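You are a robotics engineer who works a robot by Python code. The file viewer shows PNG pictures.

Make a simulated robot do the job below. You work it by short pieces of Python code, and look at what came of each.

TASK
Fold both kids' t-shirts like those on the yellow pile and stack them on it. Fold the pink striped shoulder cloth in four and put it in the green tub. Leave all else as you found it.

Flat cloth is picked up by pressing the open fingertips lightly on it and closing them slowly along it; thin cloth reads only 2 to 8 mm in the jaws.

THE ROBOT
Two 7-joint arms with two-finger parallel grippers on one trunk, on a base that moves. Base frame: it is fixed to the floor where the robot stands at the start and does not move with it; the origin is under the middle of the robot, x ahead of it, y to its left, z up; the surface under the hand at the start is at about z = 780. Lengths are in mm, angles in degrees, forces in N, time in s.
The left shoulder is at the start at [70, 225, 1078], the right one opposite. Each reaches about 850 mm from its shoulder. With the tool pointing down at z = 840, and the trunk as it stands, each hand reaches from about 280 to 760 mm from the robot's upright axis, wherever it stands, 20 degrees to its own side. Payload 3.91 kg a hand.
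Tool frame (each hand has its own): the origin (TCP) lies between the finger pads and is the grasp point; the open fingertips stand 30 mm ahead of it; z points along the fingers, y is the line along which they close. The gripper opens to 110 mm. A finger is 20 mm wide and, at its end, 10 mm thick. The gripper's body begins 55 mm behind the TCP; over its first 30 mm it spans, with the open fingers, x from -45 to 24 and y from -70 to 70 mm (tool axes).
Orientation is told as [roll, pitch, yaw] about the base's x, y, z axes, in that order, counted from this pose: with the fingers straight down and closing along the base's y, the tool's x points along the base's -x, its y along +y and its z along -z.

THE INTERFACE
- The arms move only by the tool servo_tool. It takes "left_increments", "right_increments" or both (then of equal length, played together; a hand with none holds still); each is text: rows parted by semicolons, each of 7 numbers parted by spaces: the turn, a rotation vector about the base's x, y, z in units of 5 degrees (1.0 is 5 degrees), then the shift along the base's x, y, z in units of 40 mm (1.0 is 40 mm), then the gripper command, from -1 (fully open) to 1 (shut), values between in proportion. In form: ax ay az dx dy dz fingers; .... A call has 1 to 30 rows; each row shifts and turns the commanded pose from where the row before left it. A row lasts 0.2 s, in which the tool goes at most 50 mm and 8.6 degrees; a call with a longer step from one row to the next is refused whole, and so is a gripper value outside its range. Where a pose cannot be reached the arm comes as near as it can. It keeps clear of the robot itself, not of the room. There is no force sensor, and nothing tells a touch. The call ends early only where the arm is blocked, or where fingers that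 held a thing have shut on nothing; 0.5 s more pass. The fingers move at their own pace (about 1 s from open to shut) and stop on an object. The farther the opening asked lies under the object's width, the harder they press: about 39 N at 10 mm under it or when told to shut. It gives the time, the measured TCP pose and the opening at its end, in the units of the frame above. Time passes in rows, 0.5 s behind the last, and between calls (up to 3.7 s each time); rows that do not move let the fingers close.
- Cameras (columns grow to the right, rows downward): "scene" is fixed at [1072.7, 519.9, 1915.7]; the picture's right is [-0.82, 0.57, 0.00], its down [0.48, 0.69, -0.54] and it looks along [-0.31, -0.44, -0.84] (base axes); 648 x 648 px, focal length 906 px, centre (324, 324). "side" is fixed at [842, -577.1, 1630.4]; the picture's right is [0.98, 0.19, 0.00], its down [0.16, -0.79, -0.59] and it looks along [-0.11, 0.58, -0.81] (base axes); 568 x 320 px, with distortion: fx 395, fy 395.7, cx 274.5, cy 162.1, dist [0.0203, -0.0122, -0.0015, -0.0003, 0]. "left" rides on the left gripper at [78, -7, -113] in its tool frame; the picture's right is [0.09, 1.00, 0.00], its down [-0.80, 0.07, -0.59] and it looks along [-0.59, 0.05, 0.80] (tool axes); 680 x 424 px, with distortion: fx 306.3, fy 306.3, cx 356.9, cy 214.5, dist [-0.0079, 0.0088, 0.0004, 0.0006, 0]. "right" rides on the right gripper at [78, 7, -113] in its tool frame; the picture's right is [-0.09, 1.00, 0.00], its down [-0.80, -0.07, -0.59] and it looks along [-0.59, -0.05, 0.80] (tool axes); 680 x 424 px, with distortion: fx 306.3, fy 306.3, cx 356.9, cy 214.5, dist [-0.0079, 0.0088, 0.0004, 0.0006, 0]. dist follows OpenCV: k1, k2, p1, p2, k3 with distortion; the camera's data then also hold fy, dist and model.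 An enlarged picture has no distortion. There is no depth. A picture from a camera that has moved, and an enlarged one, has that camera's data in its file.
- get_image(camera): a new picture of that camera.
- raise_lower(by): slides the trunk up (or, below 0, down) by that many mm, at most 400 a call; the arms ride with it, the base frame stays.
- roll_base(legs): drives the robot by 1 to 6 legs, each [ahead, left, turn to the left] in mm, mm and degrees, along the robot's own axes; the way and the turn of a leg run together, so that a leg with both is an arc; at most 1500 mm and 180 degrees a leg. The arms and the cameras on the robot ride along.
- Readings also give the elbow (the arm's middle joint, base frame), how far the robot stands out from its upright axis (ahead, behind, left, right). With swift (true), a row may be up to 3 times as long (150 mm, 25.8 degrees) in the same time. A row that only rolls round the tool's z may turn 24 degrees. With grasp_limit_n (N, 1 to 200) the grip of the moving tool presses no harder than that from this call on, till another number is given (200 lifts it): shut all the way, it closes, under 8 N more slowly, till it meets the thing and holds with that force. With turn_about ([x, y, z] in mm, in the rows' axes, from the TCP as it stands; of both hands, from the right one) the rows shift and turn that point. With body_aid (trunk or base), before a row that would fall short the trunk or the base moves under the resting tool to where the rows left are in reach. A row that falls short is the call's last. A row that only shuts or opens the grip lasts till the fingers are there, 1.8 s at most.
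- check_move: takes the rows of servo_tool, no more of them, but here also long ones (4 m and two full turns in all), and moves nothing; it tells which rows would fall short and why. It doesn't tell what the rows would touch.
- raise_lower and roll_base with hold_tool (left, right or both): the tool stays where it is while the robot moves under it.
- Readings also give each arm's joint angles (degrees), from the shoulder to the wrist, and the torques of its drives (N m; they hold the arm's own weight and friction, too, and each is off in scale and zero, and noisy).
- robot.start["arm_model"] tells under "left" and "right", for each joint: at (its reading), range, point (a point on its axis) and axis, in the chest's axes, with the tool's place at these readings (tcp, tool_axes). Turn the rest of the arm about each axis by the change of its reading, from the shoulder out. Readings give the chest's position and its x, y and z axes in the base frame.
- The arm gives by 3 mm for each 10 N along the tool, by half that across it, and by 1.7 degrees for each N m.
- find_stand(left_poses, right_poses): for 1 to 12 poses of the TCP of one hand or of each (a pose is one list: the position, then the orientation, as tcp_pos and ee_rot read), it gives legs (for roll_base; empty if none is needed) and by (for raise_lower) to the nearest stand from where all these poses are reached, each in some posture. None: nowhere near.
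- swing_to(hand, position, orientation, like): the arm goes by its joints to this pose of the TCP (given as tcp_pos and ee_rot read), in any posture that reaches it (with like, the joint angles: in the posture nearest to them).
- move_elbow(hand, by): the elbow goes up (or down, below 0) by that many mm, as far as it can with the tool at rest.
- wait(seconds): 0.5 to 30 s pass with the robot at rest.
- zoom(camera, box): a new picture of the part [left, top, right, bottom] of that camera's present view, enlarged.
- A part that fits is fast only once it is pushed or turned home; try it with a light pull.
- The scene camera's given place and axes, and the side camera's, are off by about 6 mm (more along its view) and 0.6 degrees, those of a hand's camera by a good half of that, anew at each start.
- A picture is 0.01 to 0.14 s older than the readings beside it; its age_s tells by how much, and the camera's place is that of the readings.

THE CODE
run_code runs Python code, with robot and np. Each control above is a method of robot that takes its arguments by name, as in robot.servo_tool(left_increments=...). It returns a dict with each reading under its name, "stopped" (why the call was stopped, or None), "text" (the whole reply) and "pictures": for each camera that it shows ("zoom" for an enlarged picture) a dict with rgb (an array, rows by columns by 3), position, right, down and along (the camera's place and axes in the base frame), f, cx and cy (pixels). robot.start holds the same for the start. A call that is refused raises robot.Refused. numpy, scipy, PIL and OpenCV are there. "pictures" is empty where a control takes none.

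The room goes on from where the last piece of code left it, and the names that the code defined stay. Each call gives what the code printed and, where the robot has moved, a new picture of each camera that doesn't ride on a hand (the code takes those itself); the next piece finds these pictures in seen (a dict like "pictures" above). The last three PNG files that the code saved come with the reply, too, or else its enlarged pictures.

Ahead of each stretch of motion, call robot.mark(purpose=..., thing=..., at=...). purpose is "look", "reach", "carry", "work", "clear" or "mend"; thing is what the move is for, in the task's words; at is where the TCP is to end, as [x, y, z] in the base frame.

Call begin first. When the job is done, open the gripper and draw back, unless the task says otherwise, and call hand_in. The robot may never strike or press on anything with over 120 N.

Request:
begin()

```text
The code runs in /workdir/runs/start0.
time_s: 0.0
left_tcp_pos: [480.1, 222.5, 991.5]
left_ee_rot: [-0.1, 0.1, 0.0]
left_finger_gap: 110.1
left_joint angles: [145.7, 34.6, -133.8, 101.5, -75.5, 40.9, 144.6]
left_joint torques: [13.56, -4.41, 7.11, -3.98, -0.05, -0.08, 0.32]
left_elbow: [225.0, 384.0, 1280.0]
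right_tcp_pos: [476.3, -182.1, 954.6]
right_ee_rot: [0.0, 0.1, 0.0]
right_finger_gap: 110.1
right_joint angles: [138.4, 33.2, -127.9, 104.4, -72.9, 35.7, 153.2]
right_joint torques: [18.69, -1.94, 6.89, -4.67, -0.03, -0.13, 0.01]
right_elbow: [252.0, -376.0, 1263.0]
trunk travel left (down, up): [-573.0, 367.0]
robot x, y, heading: [-0.1, -0.2, -0.0]
stands out: [530.0, 260.0, 460.0, 450.0]
chest position: [4.4, 0.1, 1077.4]
chest axes: [[1.0, 0.0, -0.004], [0.0, 1.0, -0.0001], [0.004, 0.0001, 1.0]]
at 0 s; pictures: scene, side
```

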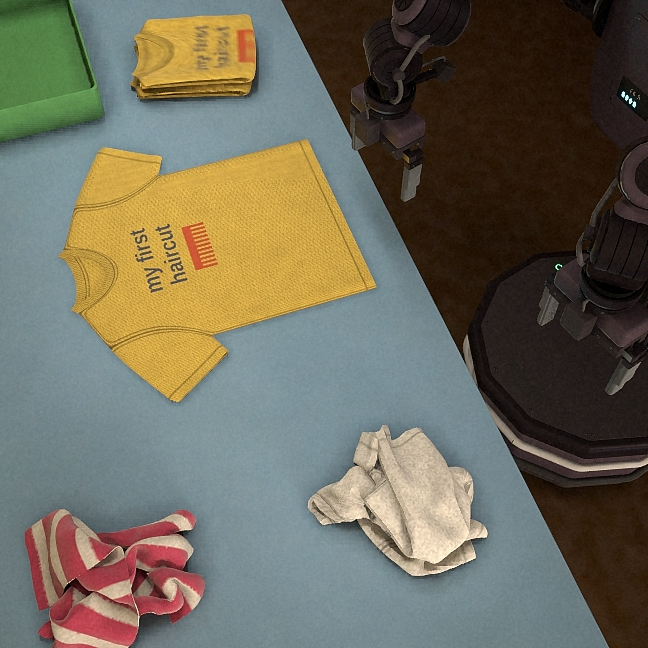

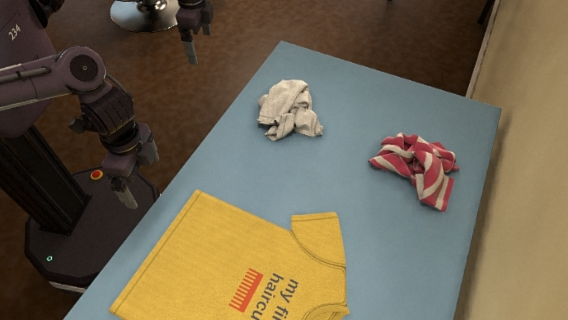

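```python
from PIL import Image
import cv2, json
print(robot.start.keys())
print(robot.start['text'])
print(robot.start['arm_model'])
def save(p,n,scale=1):
    im=Image.fromarray(np.asarray(p['rgb']).astype(np.uint8))
    if scale!=1: im=im.resize((int(im.width*scale),int(im.height*scale)),Image.LANCZOS)
    im.save(n)
for c in ['left','right']:
    r=robot.get_image(camera=c)
    p=r['pictures'][c]
    print({k:v for k,v in p.items() if k!='rgb'})
    save(p,c+'.png',1.5)
r=robot.zoom(camera='scene',box=[110,0,280,120])
p=r['pictures']['zoom']; print({k:v for k,v in p.items() if k!='rgb'}, p['rgb'].shape)
save(p,'z.png')
for c in ['scene','side']:
    print({k:v for k,v in robot.start['pictures'][c].items() if k!='rgb'})
```

```text
dict_keys(['stopped', 'text', 'time_s', 'left_tcp_pos', 'left_ee_rot', 'left_finger_gap', 'left_joint angles', 'left_joint torques', 'left_elbow', 'right_tcp_pos', 'right_ee_rot', 'right_finger_gap', 'right_joint angles', 'right_joint torques', 'right_elbow', 'trunk travel left (down, up)', 'robot x, y, heading', 'stands out', 'chest position', 'chest axes', 'pictures', 'arm_model'])
time_s: 0.0
left_tcp_pos: [480.1, 222.5, 991.5]
left_ee_rot: [-0.1, 0.1, 0.0]
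left_finger_gap: 110.1
left_joint angles: [145.7, 34.6, -133.8, 101.5, -75.5, 40.9, 144.6]
left_joint torques: [13.56, -4.41, 7.11, -3.98, -0.05, -0.08, 0.32]
left_elbow: [225.0, 384.0, 1280.0]
right_tcp_pos: [476.3, -182.1, 954.6]
right_ee_rot: [0.0, 0.1, 0.0]
right_finger_gap: 110.1
right_joint angles: [138.4, 33.2, -127.9, 104.4, -72.9, 35.7, 153.2]
right_joint torques: [18.69, -1.94, 6.89, -4.67, -0.03, -0.13, 0.01]
right_elbow: [252.0, -376.0, 1263.0]
trunk travel left (down, up): [-573.0, 367.0]
robot x, y, heading: [-0.1, -0.2, -0.0]
stands out: [530.0, 260.0, 460.0, 450.0]
chest position: [4.4, 0.1, 1077.4]
chest axes: [[1.0, 0.0, -0.004], [0.0, 1.0, -0.0001], [0.004, 0.0001, 1.0]]
{'left': {'at': [145.66, 34.62, -133.81, 101.51, -75.53, 40.87, 144.62], 'range': [[-66.0, 170.0], [-23.0, 147.0], [-147.0, 147.0], [2.0, 144.0], [-84.0, 84.0], [-115.0, 115.0], [-172.0, 172.0]], 'point': [[65.7, 154.9, 0.5], [65.7, 224.9, 0.5], [107.2, 276.0, 61.8], [220.2, 383.4, 203.9], [430.4, 194.0, 164.7], [470.8, 222.4, 108.2], [471.2, 222.3, 53.2]], 'axis': [[0.0, -1.0, -0.0001], [-0.828, -0.0001, 0.5608], [-0.4615, -0.5681, -0.6814], [0.3769, 0.5698, -0.7303], [-0.6125, -0.4381, -0.658], [-0.5786, 0.8156, -0.0045], [-0.0065, 0.0009, 1.0]], 'slides': [False, False, False, False, False, False, False], 'tcp': [472.1, 222.2, -81.8], 'tool_axes': [[-1.0, 0.0004, -0.0065], [0.0005, 1.0, -0.0009], [0.0065, -0.0009, -1.0]]}, 'right': {'at': [138.36, 33.22, -127.87, 104.37, -72.94, 35.65, 153.19], 'range': [[-66.0, 170.0], [-23.0, 147.0], [-147.0, 147.0], [2.0, 144.0], [-84.0, 84.0], [-115.0, 115.0], [-172.0, 172.0]], 'point': [[65.7, -155.1, 0.4], [65.7, -225.1, 0.4], [115.5, -274.4, 56.9], [246.6, -376.3, 187.0], [428.0, -162.6, 131.8], [467.4, -182.3, 71.1], [467.7, -182.3, 16.1]],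 'axis': [[0.0, -1.0, -0.0001], [0.75, 0.0001, -0.6615], [0.5533, -0.548, 0.6273], [-0.3695, 0.5135, 0.7745], [0.7213, -0.367, 0.5874], [0.4517, 0.8922, 0.0028], [0.0063, 0.0, -1.0]], 'slides': [False, False, False, False, False, False, False], 'tcp': [468.6, -182.3, -118.8], 'tool_axes': [[-1.0, 0.0007, -0.0063], [0.0007, 1.0, 0.0], [0.0063, 0.0, -1.0]]}}
{'position': array([ 401.6,  215.5, 1105.4]), 'right': array([-0.0877,  0.9962, -0.0021]), 'down': array([0.8028, 0.0719, 0.5918]), 'along': array([ 0.5897,  0.0503, -0.8061]), 'f': 306.3, 'cx': 356.9, 'cy': 214.5, 'fy': 306.3, 'dist': array([-0.0079,  0.0088,  0.0004,  0.0006,  0.    ]), 'model': 'radial', 'age_s': 0.035}
{'position': array([ 398.6, -175.4, 1067.6]), 'right': array([ 0.0884,  0.9961, -0.0018]), 'down': array([ 0.803 , -0.0702,  0.5918]), 'along': array([ 0.5894, -0.0539, -0.806 ]), 'f': 306.3, 'cx': 356.9, 'cy': 214.5, 'fy': 306.3, 'dist': array([-0.0079,  0.0088,  0.0004,  0.0006,  0.    ]), 'model': 'radial', 'age_s': 0.046}
{'position': array([1072.7,  519.9, 1915.7]), 'right': array([-0.8194,  0.5732,  0.    ]), 'down': array([ 0.4815,  0.6884, -0.5425]), 'along': array([-0.3109, -0.4445, -0.8401]), 'f': 3452.4, 'cx': 815.7, 'cy': 1235.0, 'age_s': 0.047} (648, 648, 3)
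{'position': array([1072.7,  519.9, 1915.7]), 'right': array([-0.8194,  0.5732,  0.    ]), 'down': array([ 0.4815,  0.6884, -0.5425]), 'along': array([-0.3109, -0.4445, -0.8401]), 'f': 905.7, 'cx': 324.0, 'cy': 324.0, 'age_s': 0.047}
{'position': array([ 842. , -577.1, 1630.4]), 'right': array([0.9812, 0.1931, 0.    ]), 'down': array([ 0.1558, -0.7919, -0.5905]), 'along': array([-0.114 ,  0.5794, -0.807 ]), 'f': 395.0, 'cx': 274.5, 'cy': 162.1, 'fy': 395.7, 'dist': array([ 0.0203, -0.0122, -0.0015, -0.0003,  0.    ]), 'model': 'radial', 'age_s': 0.101}
at 0 s; pictures: left.png, right.png, z.png
```

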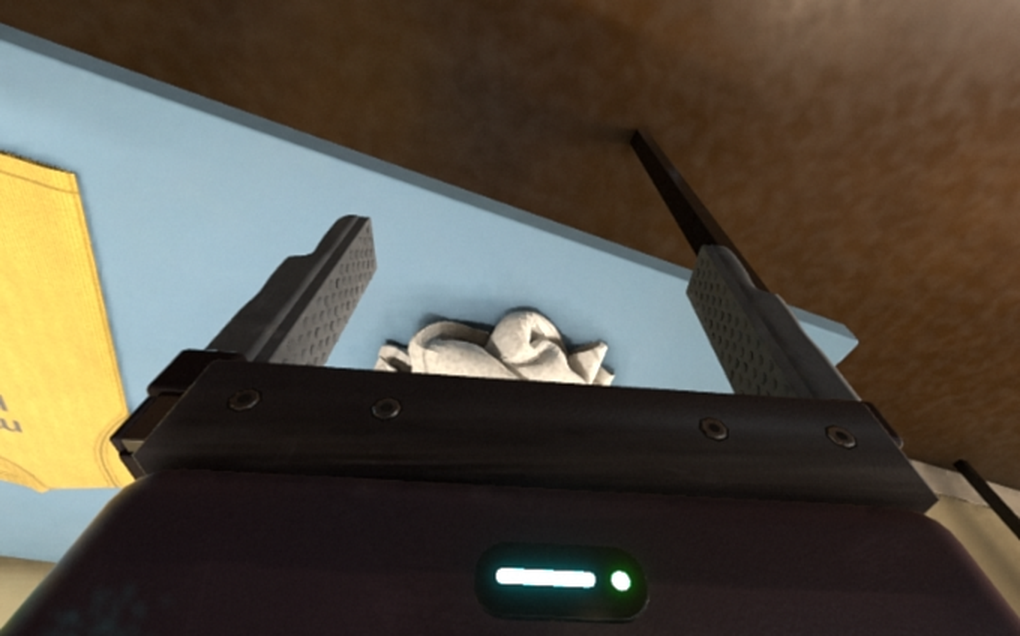

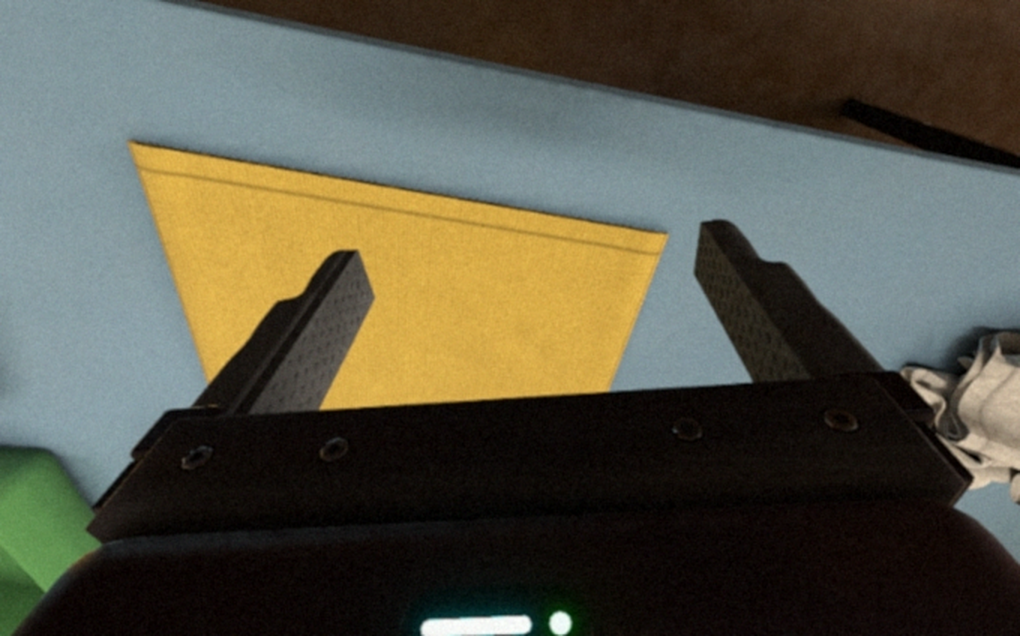

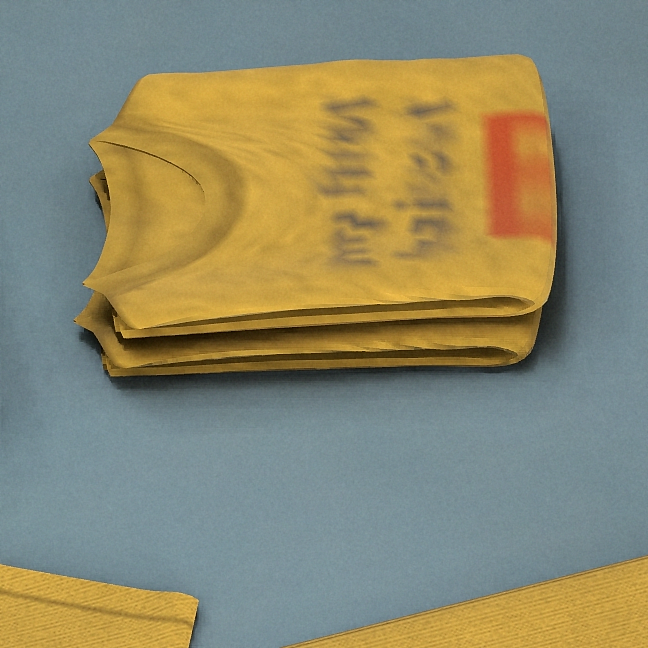

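```python
from PIL import ImageDraw
def proj(p,P):
    P=np.asarray(P,float); d=P-np.asarray(p['position'])
    x=d@np.asarray(p['right']); y=d@np.asarray(p['down']); z=d@np.asarray(p['along'])
    x=x/z;y=y/z
    if 'dist' in p and p['dist'] is not None:
        k1,k2,p1,p2,k3=p['dist']; r2=x*x+y*y; f=1+k1*r2+k2*r2**2+k3*r2**3
        x,y=x*f+2*p1*x*y+p2*(r2+2*x*x), y*f+p1*(r2+2*y*y)+2*p2*x*y
    u=p['f']*x+p['cx']; v=p.get('fy',p['f'])*y+p['cy']
    u=np.where(z>0,u,-1e4)
    return np.stack([u,v],-1)
def ray(p,uv):
    x=(uv[0]-p['cx'])/p['f']; y=(uv[1]-p['cy'])/p.get('fy',p['f'])
    if 'dist' in p and p['dist'] is not None:
        q=cv2.undistortPoints(np.array([[[x,y]]],float),np.eye(3),np.asarray(p['dist'],float)); x,y=q[0,0]
    d=x*np.asarray(p['right'])+y*np.asarray(p['down'])+np.asarray(p['along'])
    return np.asarray(p['position'],float),d/np.linalg.norm(d)
def hit(p,uv,z=780):
    o,d=ray(p,uv); return o+d*(z-o[2])/d[2]
def tri(obs):
    A=np.zeros((3,3));b=np.zeros(3);R=[]
    for p,uv in obs:
        o,d=ray(p,uv); M=np.eye(3)-np.outer(d,d); A+=M;b+=M@o;R.append((M,o))
    X=np.linalg.solve(A,b)
    return X.round(1),[round(float(np.linalg.norm(M@(X-o))),1) for M,o in R]
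def ortho(p,xr=(250,1150),yr=(-900,650),z=780,s=0.8,grid=50):
    # image: up = +x, left = +y
    xs=np.arange(xr[1],xr[0],-1/s); ys=np.arange(yr[1],yr[0],-1/s)
    Y,X=np.meshgrid(ys,xs); P=np.stack([X,Y,np.full_like(X,z)],-1)
    uv=proj(p,P).astype(np.float32)
    im=cv2.remap(np.asarray(p['rgb']).astype(np.uint8),uv[...,0],uv[...,1],cv2.INTER_CUBIC)
    im=Image.fromarray(im)
    if grid:
        d=ImageDraw.Draw(im,'RGBA')
        for x in range(int(np.ceil(xr[0]/grid)*grid),int(xr[1])+1,grid):
            v=(xr[1]-x)*s; d.line([(0,v),(im.width,v)],fill=(255,255,255,90 if x%100==0 else 40)); d.text((2,v),str(x),fill=(255,255,255,255))
        for y in range(int(np.ceil(yr[0]/grid)*grid),int(yr[1])+1,grid):
            u=(yr[1]-y)*s; d.line([(u,0),(u,im.height)],fill=(255,255,255,90 if y%100==0 else 40)); d.text((u+2,2),str(y),fill=(255,255,255,255))
    return im
S0=robot.start['pictures']
ortho(S0['scene'],(250,1350),(-950,650)).save('a.png')
ortho(S0['side'],(250,1350),(-950,650)).save('b.png')
```

```text
at 0 s; pictures: a.png, b.png
```

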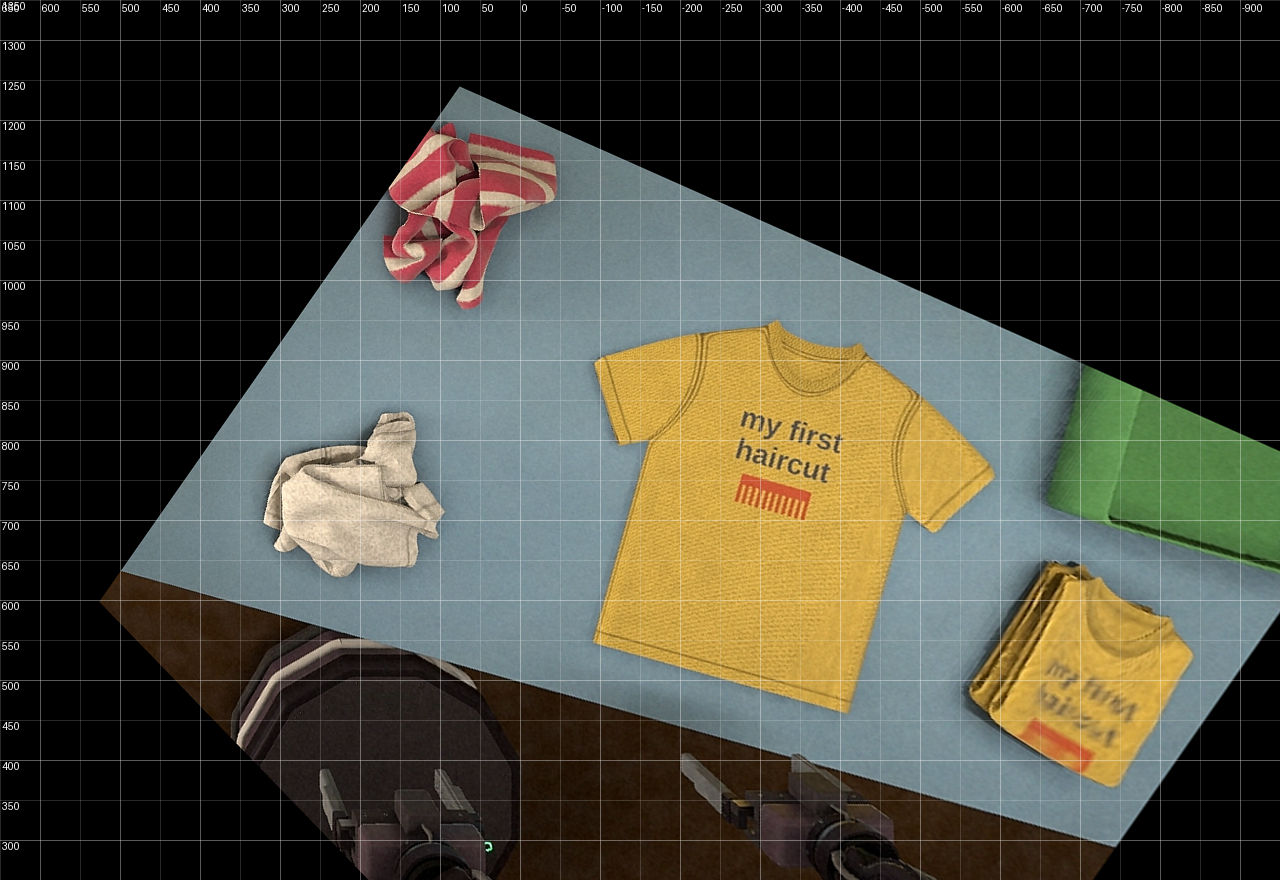

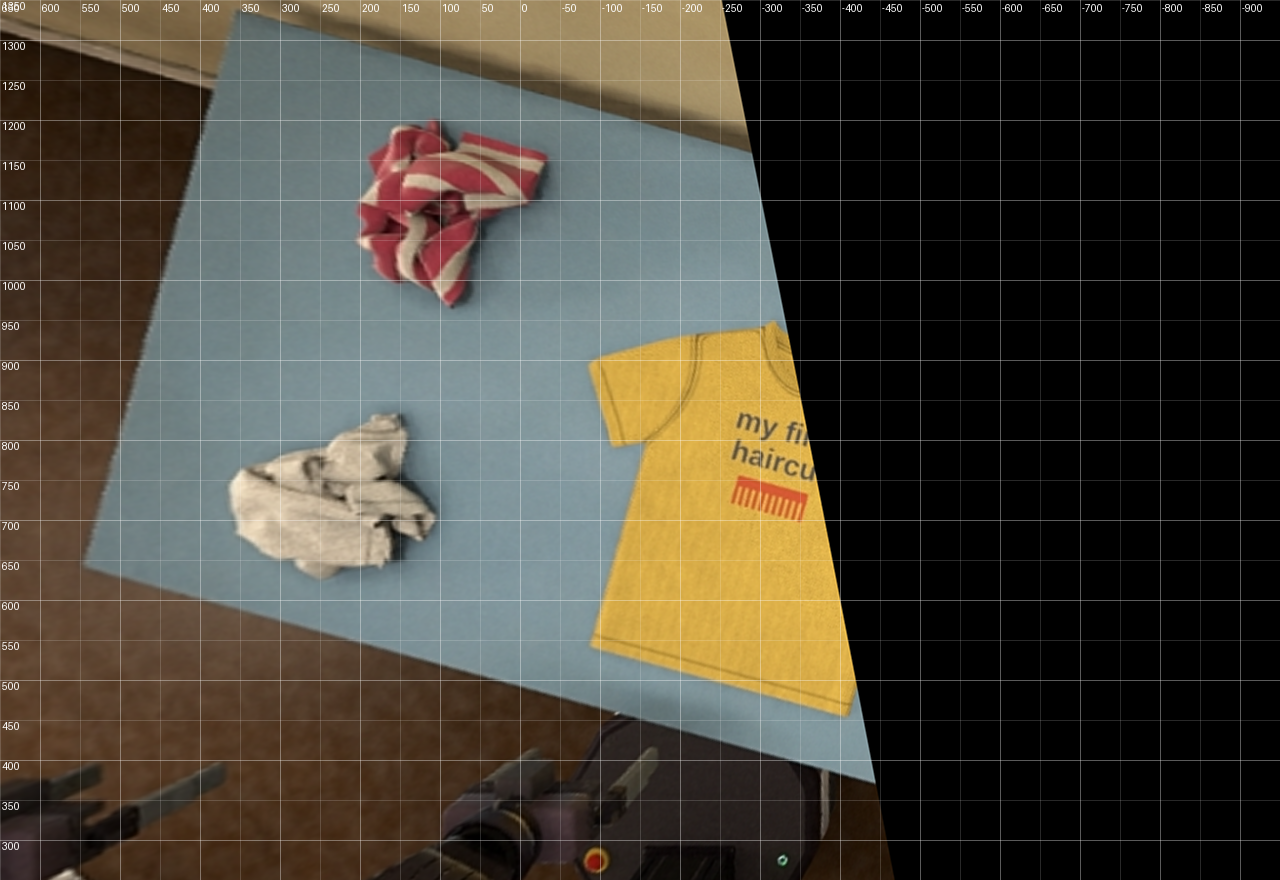

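```python
def zoom(cam,box):
    return robot.zoom(camera=cam,box=[float(b) for b in box])['pictures']['zoom']
TH=np.radians(-15.4)
U=np.array([np.cos(TH),np.sin(TH),0]); V=np.array([-np.sin(TH),np.cos(TH),0]); Z=np.array([0,0,1.])
def W(u,v,z): return u*U+v*V+z*Z
def T(P): P=np.asarray(P,float); return np.stack([P@U,P@V,P@Z],-1)
def orthoT(p,ur=(450,1250),vr=(-750,750),z=780,s=0.8,grid=50,raw=False):
    us=np.arange(ur[1],ur[0],-1/s); vs=np.arange(vr[1],vr[0],-1/s)
    VV,UU=np.meshgrid(vs,us); P=UU[...,None]*U+VV[...,None]*V+z*Z
    ps=p if isinstance(p,list) else [p]
    out=np.zeros(P.shape,np.uint8)
    for q in ps:
        uv=proj(q,P).astype(np.float32)
        rgb=np.asarray(q['rgb']).astype(np.uint8)
        im=cv2.remap(rgb,uv[...,0],uv[...,1],cv2.INTER_CUBIC)
        m=(uv[...,0]>1)&(uv[...,0]<rgb.shape[1]-2)&(uv[...,1]>1)&(uv[...,1]<rgb.shape[0]-2)
        out[m]=im[m]
    if raw: return out
    im=Image.fromarray(out)
    if grid:
        d=ImageDraw.Draw(im,'RGBA')
        for x in range(int(np.ceil(ur[0]/grid)*grid),int(ur[1])+1,grid):
            v=(ur[1]-x)*s; d.line([(0,v),(im.width,v)],fill=(255,255,255,90 if x%100==0 else 40)); d.text((2,v),str(x),fill=(255,255,255,255))
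        for y in range(int(np.ceil(vr[0]/grid)*grid),int(vr[1])+1,grid):
            u=(vr[1]-y)*s; d.line([(u,0),(u,im.height)],fill=(255,255,255,90 if y%100==0 else 40)); d.text((u+2,2),str(y),fill=(255,255,255,255))
    return im
zy=zoom('scene',[50,110,390,450])
zp=zoom('scene',[120,0,270,150])
orthoT([S0['scene'],zy],(480,1060),(-400,200),781,2).save('a.png')
orthoT([S0['scene'],zp],(480,860),(-720,-360),820,3).save('b.png')
zg=zoom('scene',[295,400,500,605]); save(zg,'c.png',1.5)
```

```text
at 0 s; pictures: a.png, b.png, c.png
```

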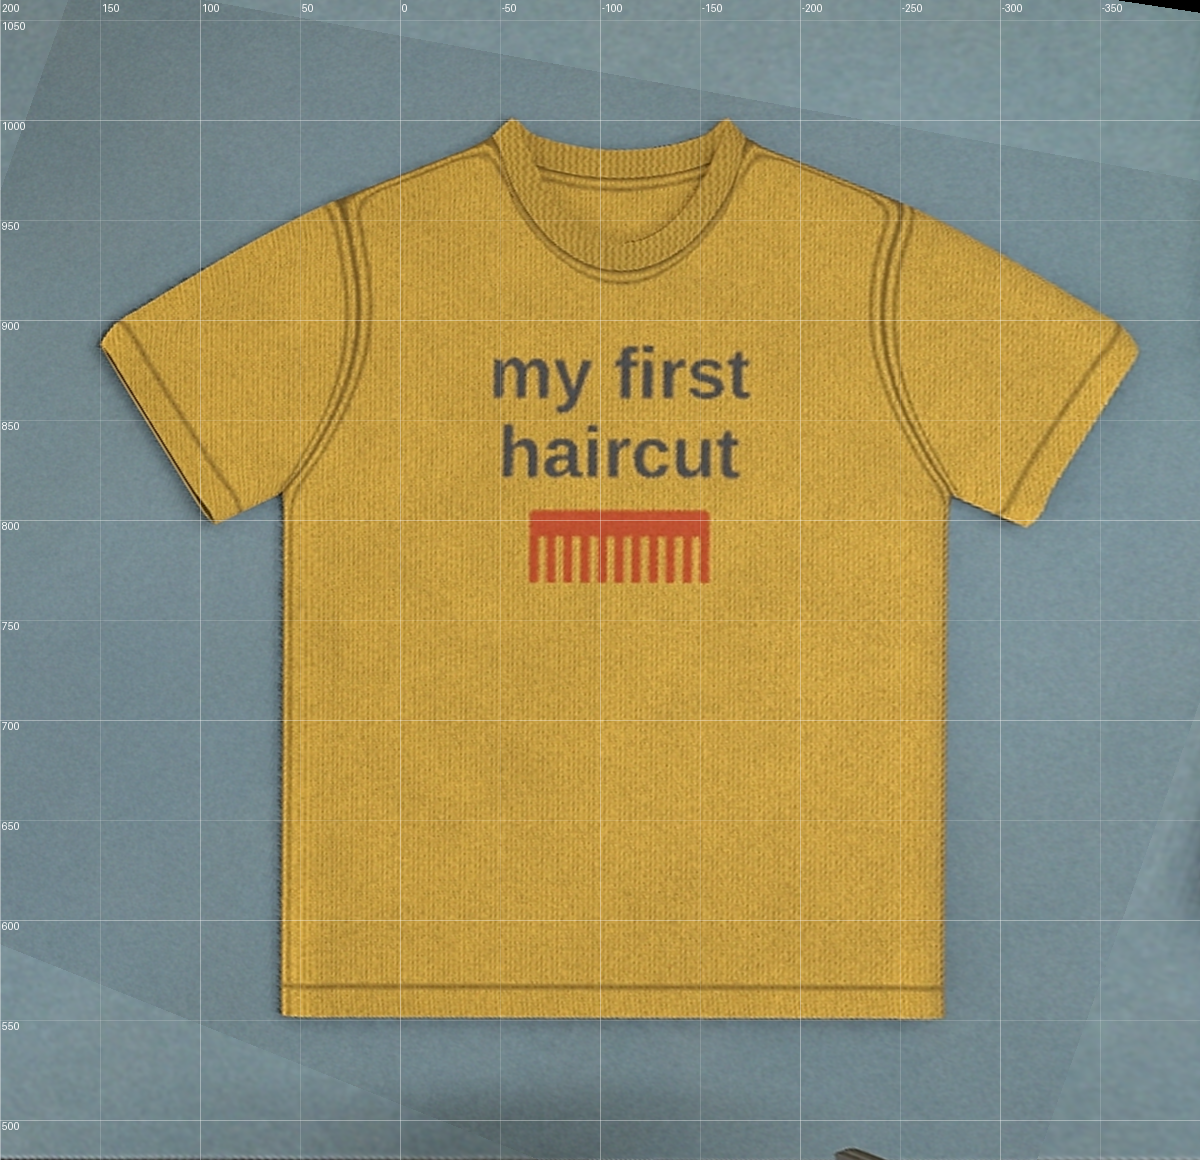

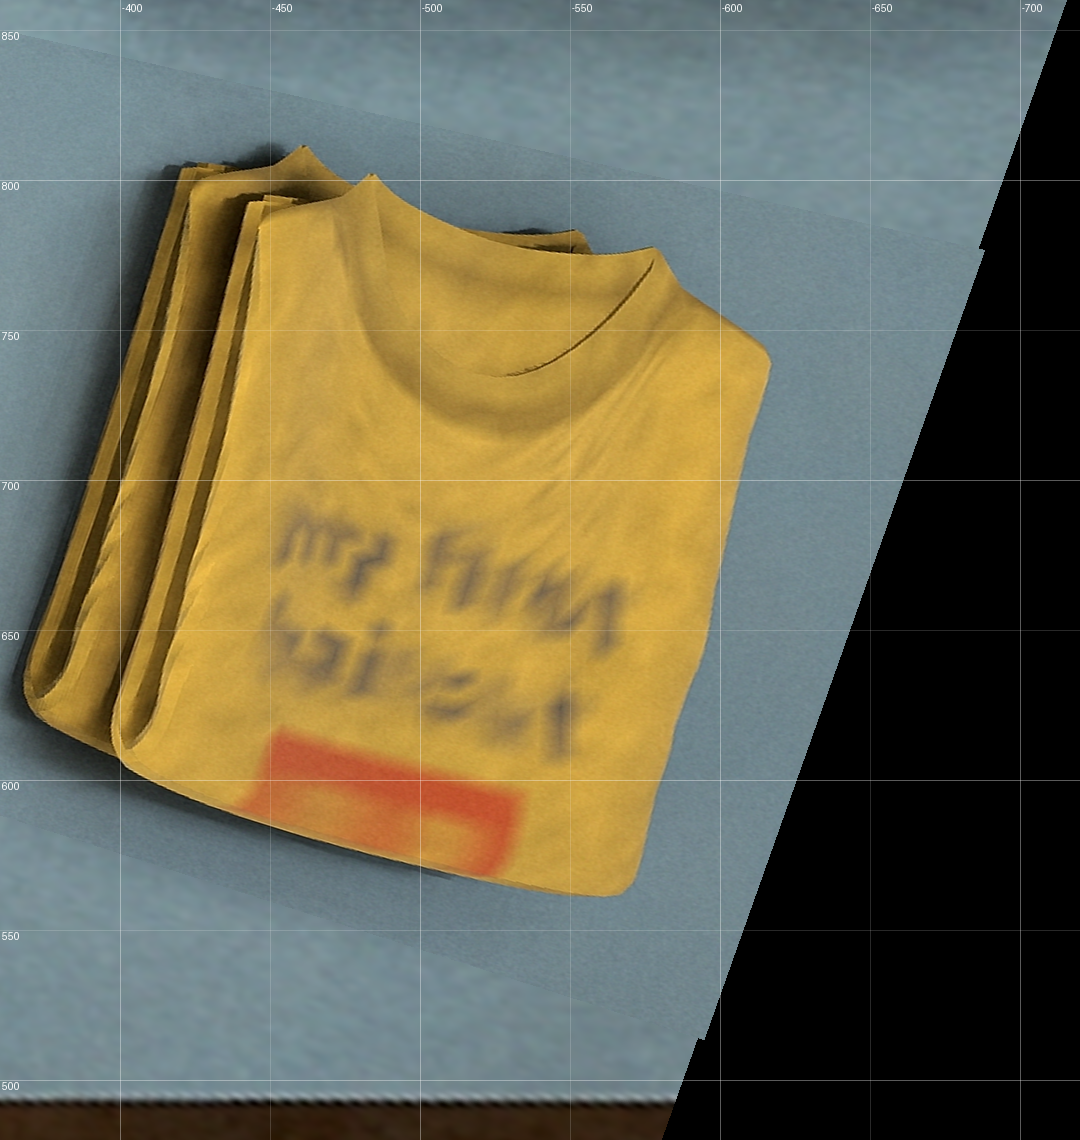

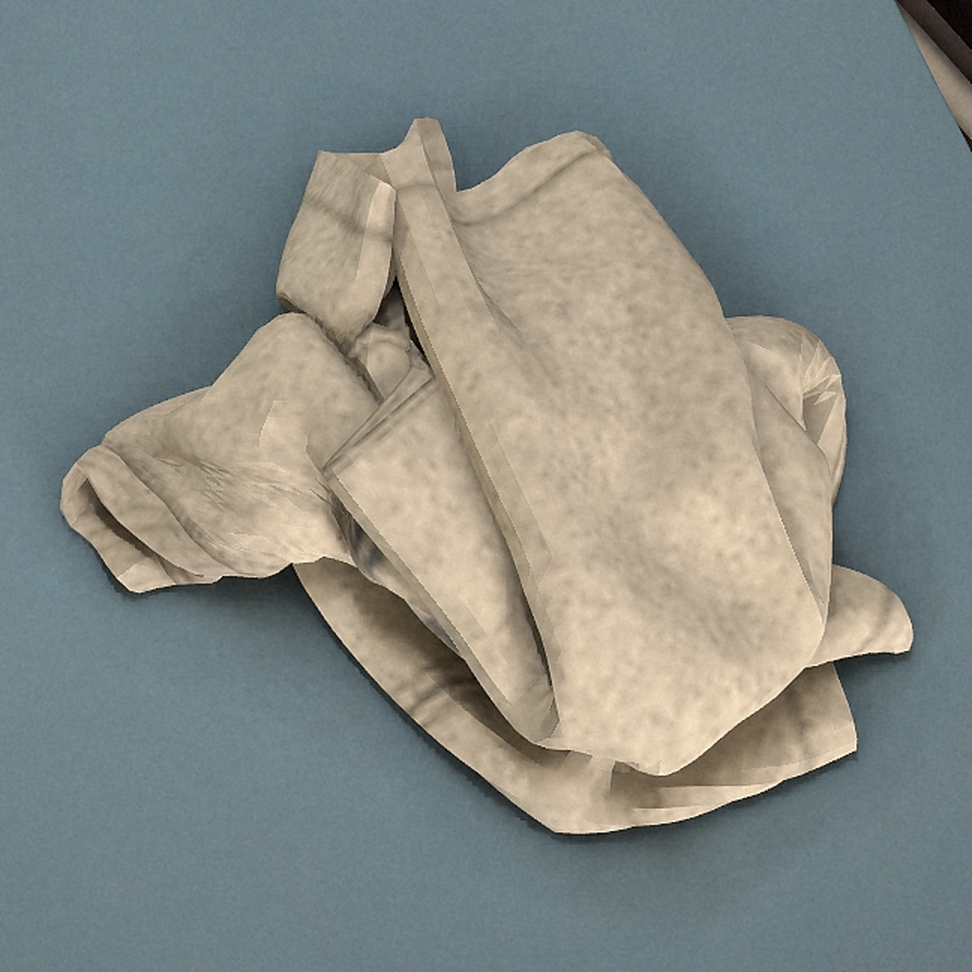

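```python
save(zoom('side',[0,0,284,320]),'a.png',1.5)
save(zoom('scene',[330,0,648,500]),'b.png',1.5)
PL=robot.get_image(camera='left')['pictures']['left']; PR=robot.get_image(camera='right')['pictures']['right']
# hem corner (left) seen by all
print(tri([(PL,(76/1.5,174/1.5)),(PR,(668/1.5,234/1.5))]))
print(tri([(S0['scene'],(376,288.5)),(S0['side'],(197.5,189.5))]))
for z in (775,780,785):
    print(z,T(hit(PL,(76/1.5,174/1.5),z)).round(1),T(hit(PR,(668/1.5,234/1.5),z)).round(1),T(hit(PR,(129/1.5,141/1.5),z)).round(1))
im=orthoT([PL,PR],(400,900),(-400,750),780,1.2); im.save('c.png')
```

```text
(array([539.2, -99.1, 783.4]), [1.8, 1.8])
(array([548.2, -88.9, 779.4]), [1.5, 1.5])
775 [549.7  41.  775. ] [551.5  51.6 775. ] [ 551.8 -295.7  775. ]
780 [546.3  45.2 780. ] [549.5  49.6 780. ] [ 549.7 -291.7  780. ]
785 [543.   49.3 785. ] [547.4  47.6 785. ] [ 547.7 -287.8  785. ]
at 0 s; pictures: a.png, b.png, c.png
```

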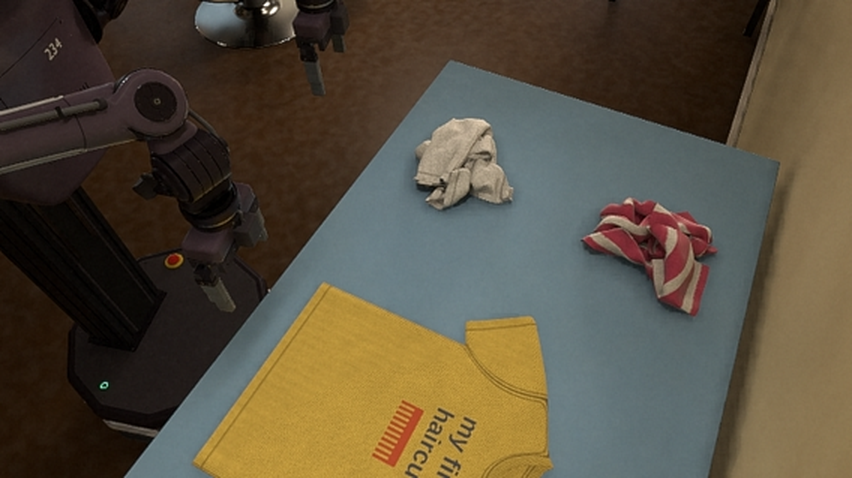

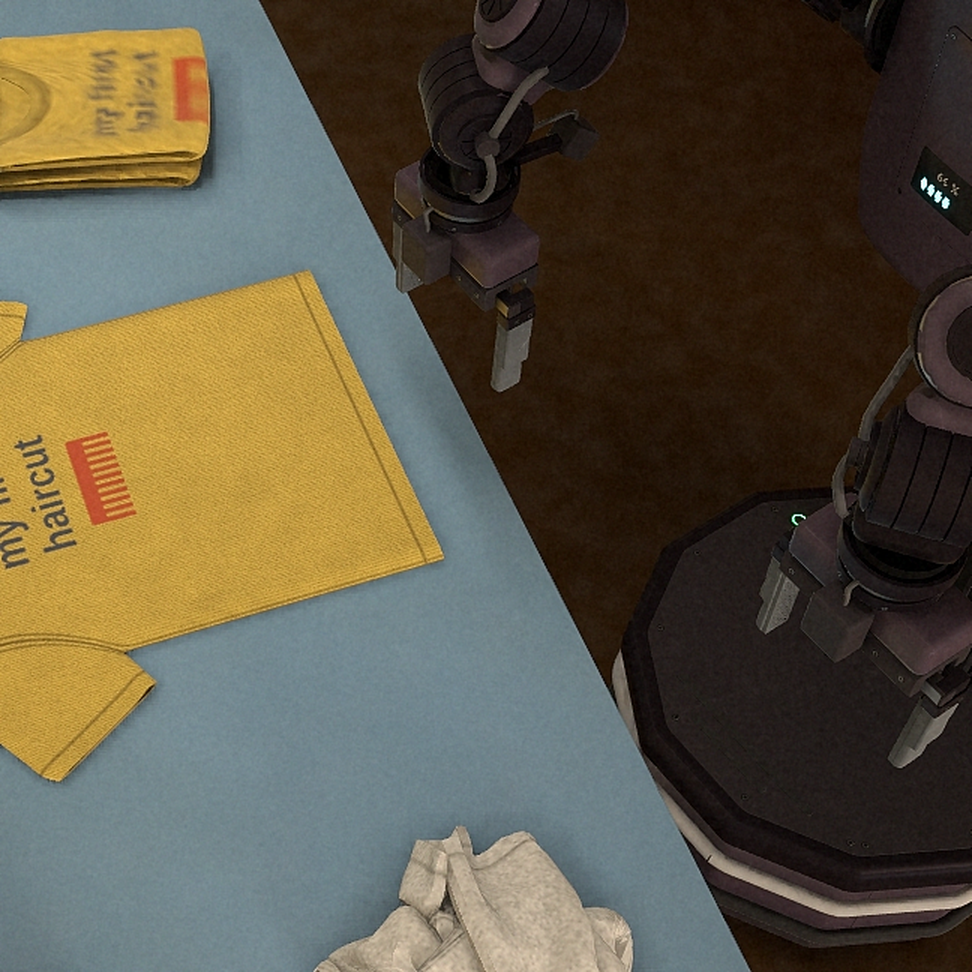

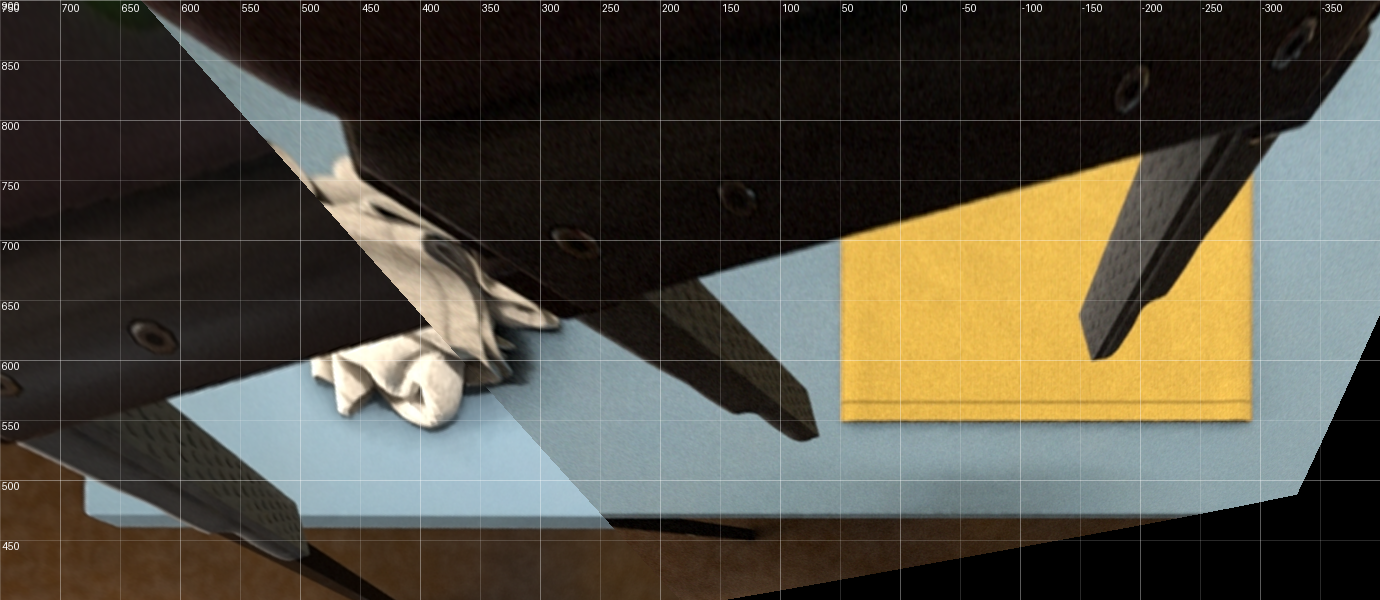

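```python
from scipy.spatial.transform import Rotation as Rot
R0=np.diag([-1.,1,-1])
def rpy2R(r): return Rot.from_euler('xyz',r,degrees=True).as_matrix()@R0
def R2rpy(R): return Rot.from_matrix(R@R0.T).as_euler('xyz',degrees=True)
def tipcorners(st,h):
    P=np.array(st[h+'_tcp_pos']);R=rpy2R(st[h+'_ee_rot']);g=st[h+'_finger_gap']/2
    out=[]
    for s in (1,-1):
        out.append([P+R@np.array([x,s*(g+y),30]) for x,y in ((10,0),(10,10),(-10,10),(-10,0))])
    return np.array(out)
def tipview(cam,st,h,i,half=20,camfix=None):
    c=tipcorners(st,h)[i]; uv=proj(S0[cam],c.mean(0))
    H,Wd=S0[cam]['rgb'].shape[:2]
    if not(half<uv[0]<Wd-half and half<uv[1]<H-half): return None,None
    z=zoom(cam,[uv[0]-half,uv[1]-half,uv[0]+half,uv[1]+half])
    im=Image.fromarray(z['rgb'].astype(np.uint8)); d=ImageDraw.Draw(im)
    q=proj(z if camfix is None else camfix(z),c); d.polygon([tuple(a) for a in q],outline=(255,0,0))
    return z,im
st=robot.start
for cam in ('scene','side'):
    ims=[]
    for h in ('left','right'):
        for i in (0,1):
            z,im=tipview(cam,st,h,i,half=27 if cam=='scene' else 24)
            if z is not None:
                print(cam,h,i,im.size,proj(z,tipcorners(st,h)[i]).round(0).tolist(),z['f'])
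                a=np.asarray(im).astype(float); a=255*(a/255)**0.6
                ims.append(Image.fromarray(a.astype(np.uint8)))
    w,hh=ims[0].size
    M=Image.new('RGB',(2*w,2*hh))
    for k,im in enumerate(ims): M.paste(im,((k%2)*w,(k//2)*hh))
    M.save(cam+'.png')
print(T(hit(PL,(635/1.5,130/1.5),0)),T(hit(PR,(845/1.5,105/1.5),0)))
```

```text
scene left 0 (648, 648) [[361.0, 239.0], [432.0, 310.0], [288.0, 410.0], [217.0, 338.0]] 10868.7
scene left 1 (648, 648) [[427.0, 311.0], [362.0, 247.0], [221.0, 337.0], [286.0, 403.0]] 10868.7
scene right 0 (648, 648) [[364.0, 261.0], [416.0, 313.0], [284.0, 386.0], [233.0, 334.0]] 10868.7
scene right 1 (648, 648) [[412.0, 315.0], [364.0, 267.0], [235.0, 334.0], [282.0, 382.0]] 10868.7
side left 0 (568, 319) [[257.0, 163.0], [264.0, 149.0], [311.0, 155.0], [304.0, 169.0]] 2649.0
side left 1 (568, 319) [[263.0, 147.0], [255.0, 164.0], [305.0, 171.0], [313.0, 154.0]] 2639.9
side right 0 (568, 319) [[250.0, 167.0], [261.0, 143.0], [318.0, 152.0], [307.0, 176.0]] 2630.8
side right 1 (568, 319) [[260.0, 140.0], [246.0, 168.0], [308.0, 179.0], [321.0, 151.0]] 2635.4
[501.79347223 619.00487563   0.        ] [516.44693131 623.40942494   0.        ]
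at 0 s; pictures: scene.png, side.png
```

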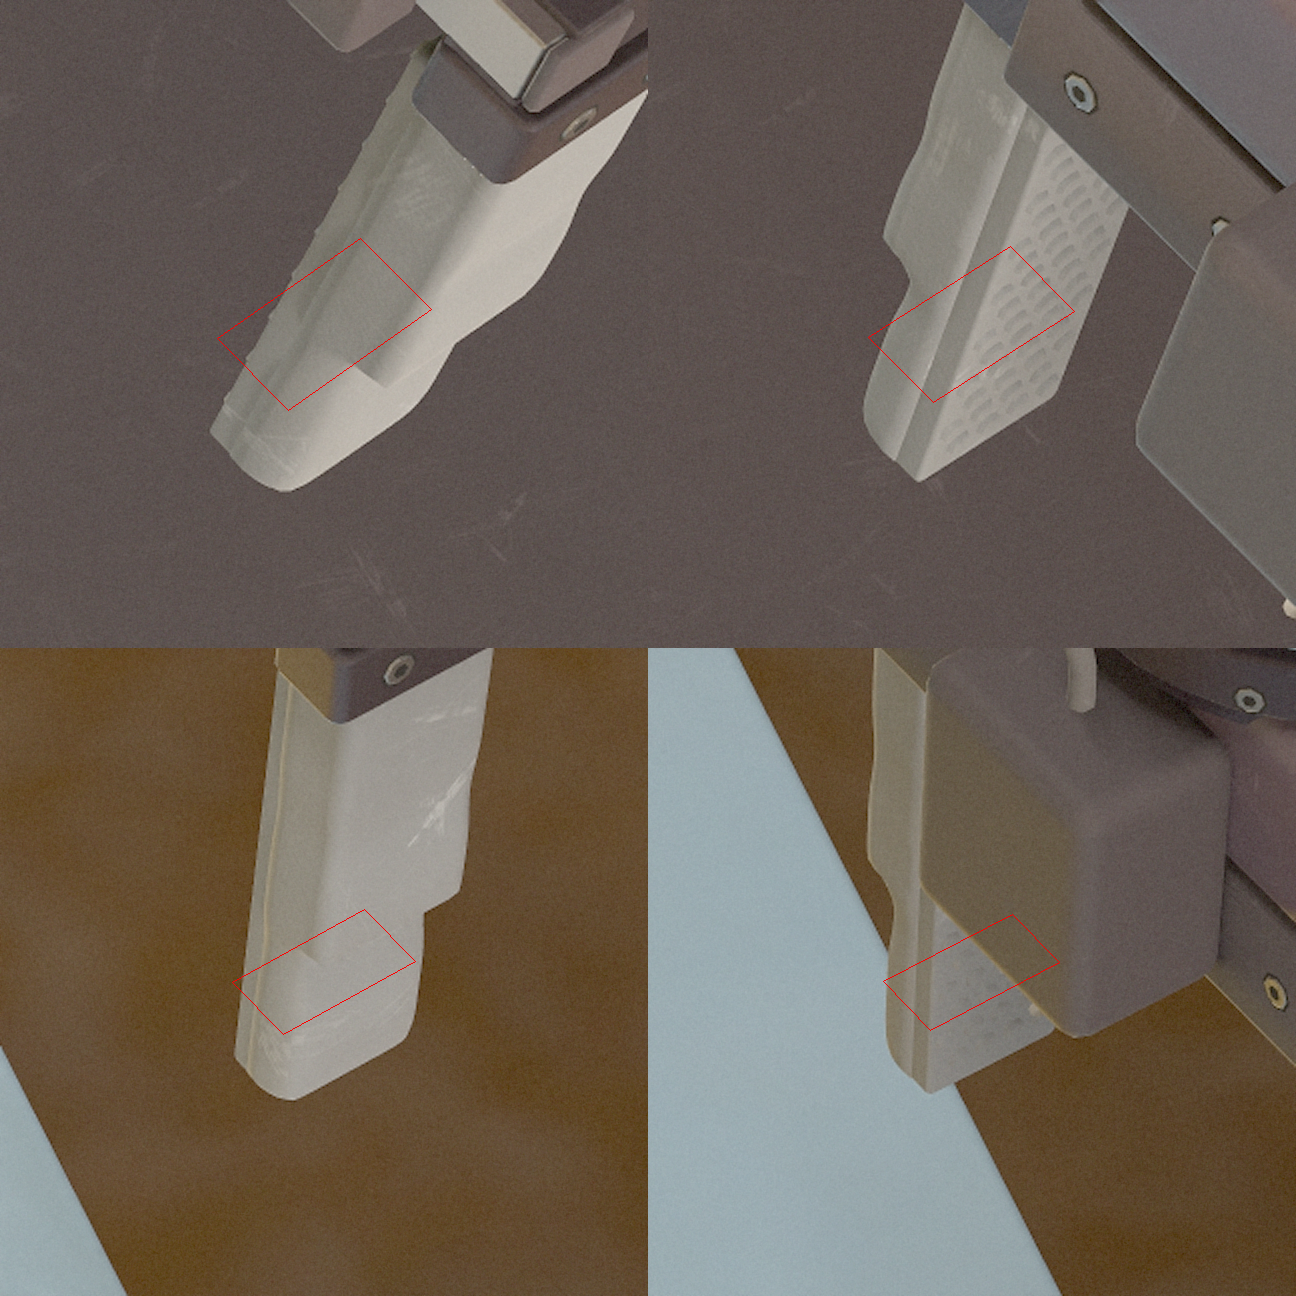

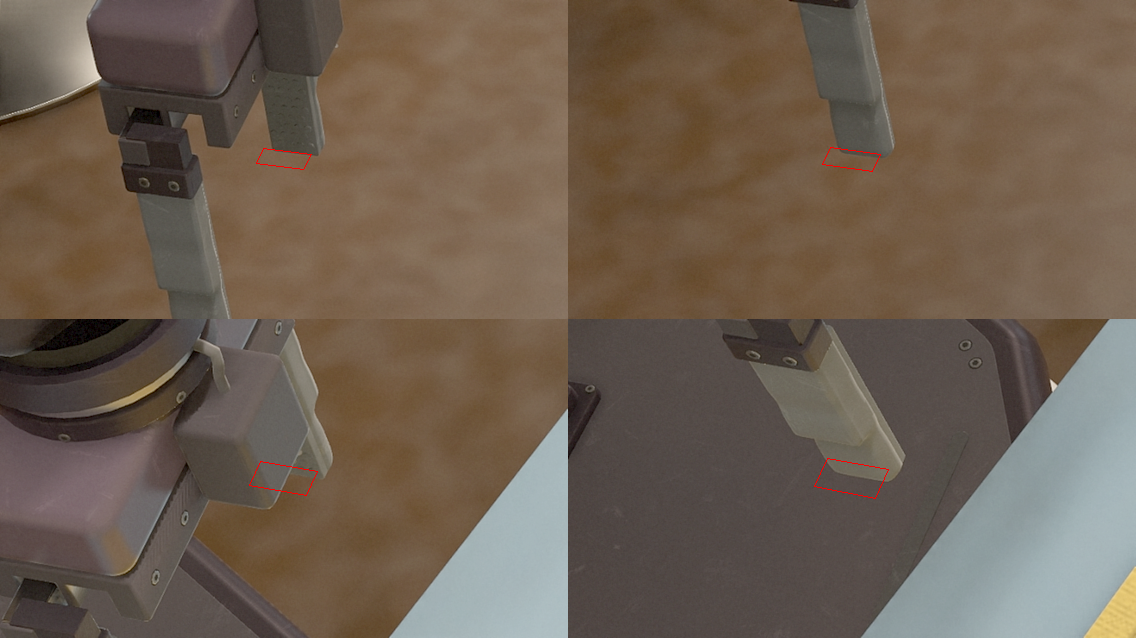

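```python
zs=zoom('side',[100,170,366,320])
orthoT([S0['side'],zs],(480,1060),(-400,200),781,2).save('a.png')
zr=zoom('right',[60,60,520,340]); save(zr,'b.png',2)
zl=zoom('left',[0,60,520,340]); save(zl,'c.png',2)
print({k:v for k,v in zr.items() if k!='rgb'},zr['rgb'].shape)
print({k:v for k,v in zl.items() if k!='rgb'},zl['rgb'].shape)
print(proj(zr,tipcorners(st,'right')).round(1)*2); print(proj(zl,tipcorners(st,'left')).round(1)*2)
```

```text
{'position': array([ 398.6, -175.4, 1067.6]), 'right': array([ 0.0884,  0.9961, -0.0018]), 'down': array([ 0.803 , -0.0702,  0.5918]), 'along': array([ 0.5894, -0.0539, -0.806 ]), 'f': 452.2, 'cx': 438.9, 'cy': 233.2, 'age_s': 0.046} (423, 680, 3)
{'position': array([ 401.6,  215.5, 1105.4]), 'right': array([-0.0877,  0.9962, -0.0021]), 'down': array([0.8028, 0.0719, 0.5918]), 'along': array([ 0.5897,  0.0503, -0.8061]), 'f': 401.3, 'cx': 466.0, 'cy': 230.8, 'age_s': 0.035} (423, 680, 3)
[[[1200.4  266.6]
  [1260.8  261.8]
  [1243.   365. ]
  [1187.   369.2]]

 [[ 562.4  318.2]
  [ 506.8  322.8]
  [ 541.8  417.6]
  [ 593.6  413.6]]]
[[[1214.   331.8]
  [1263.   335.8]
  [1232.2  419.4]
  [1186.4  415.8]]

 [[ 652.2  286.4]
  [ 599.2  282. ]
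  [ 614.4  372.8]
  [ 663.8  376.6]]]
at 0 s; pictures: a.png, b.png, c.png
```

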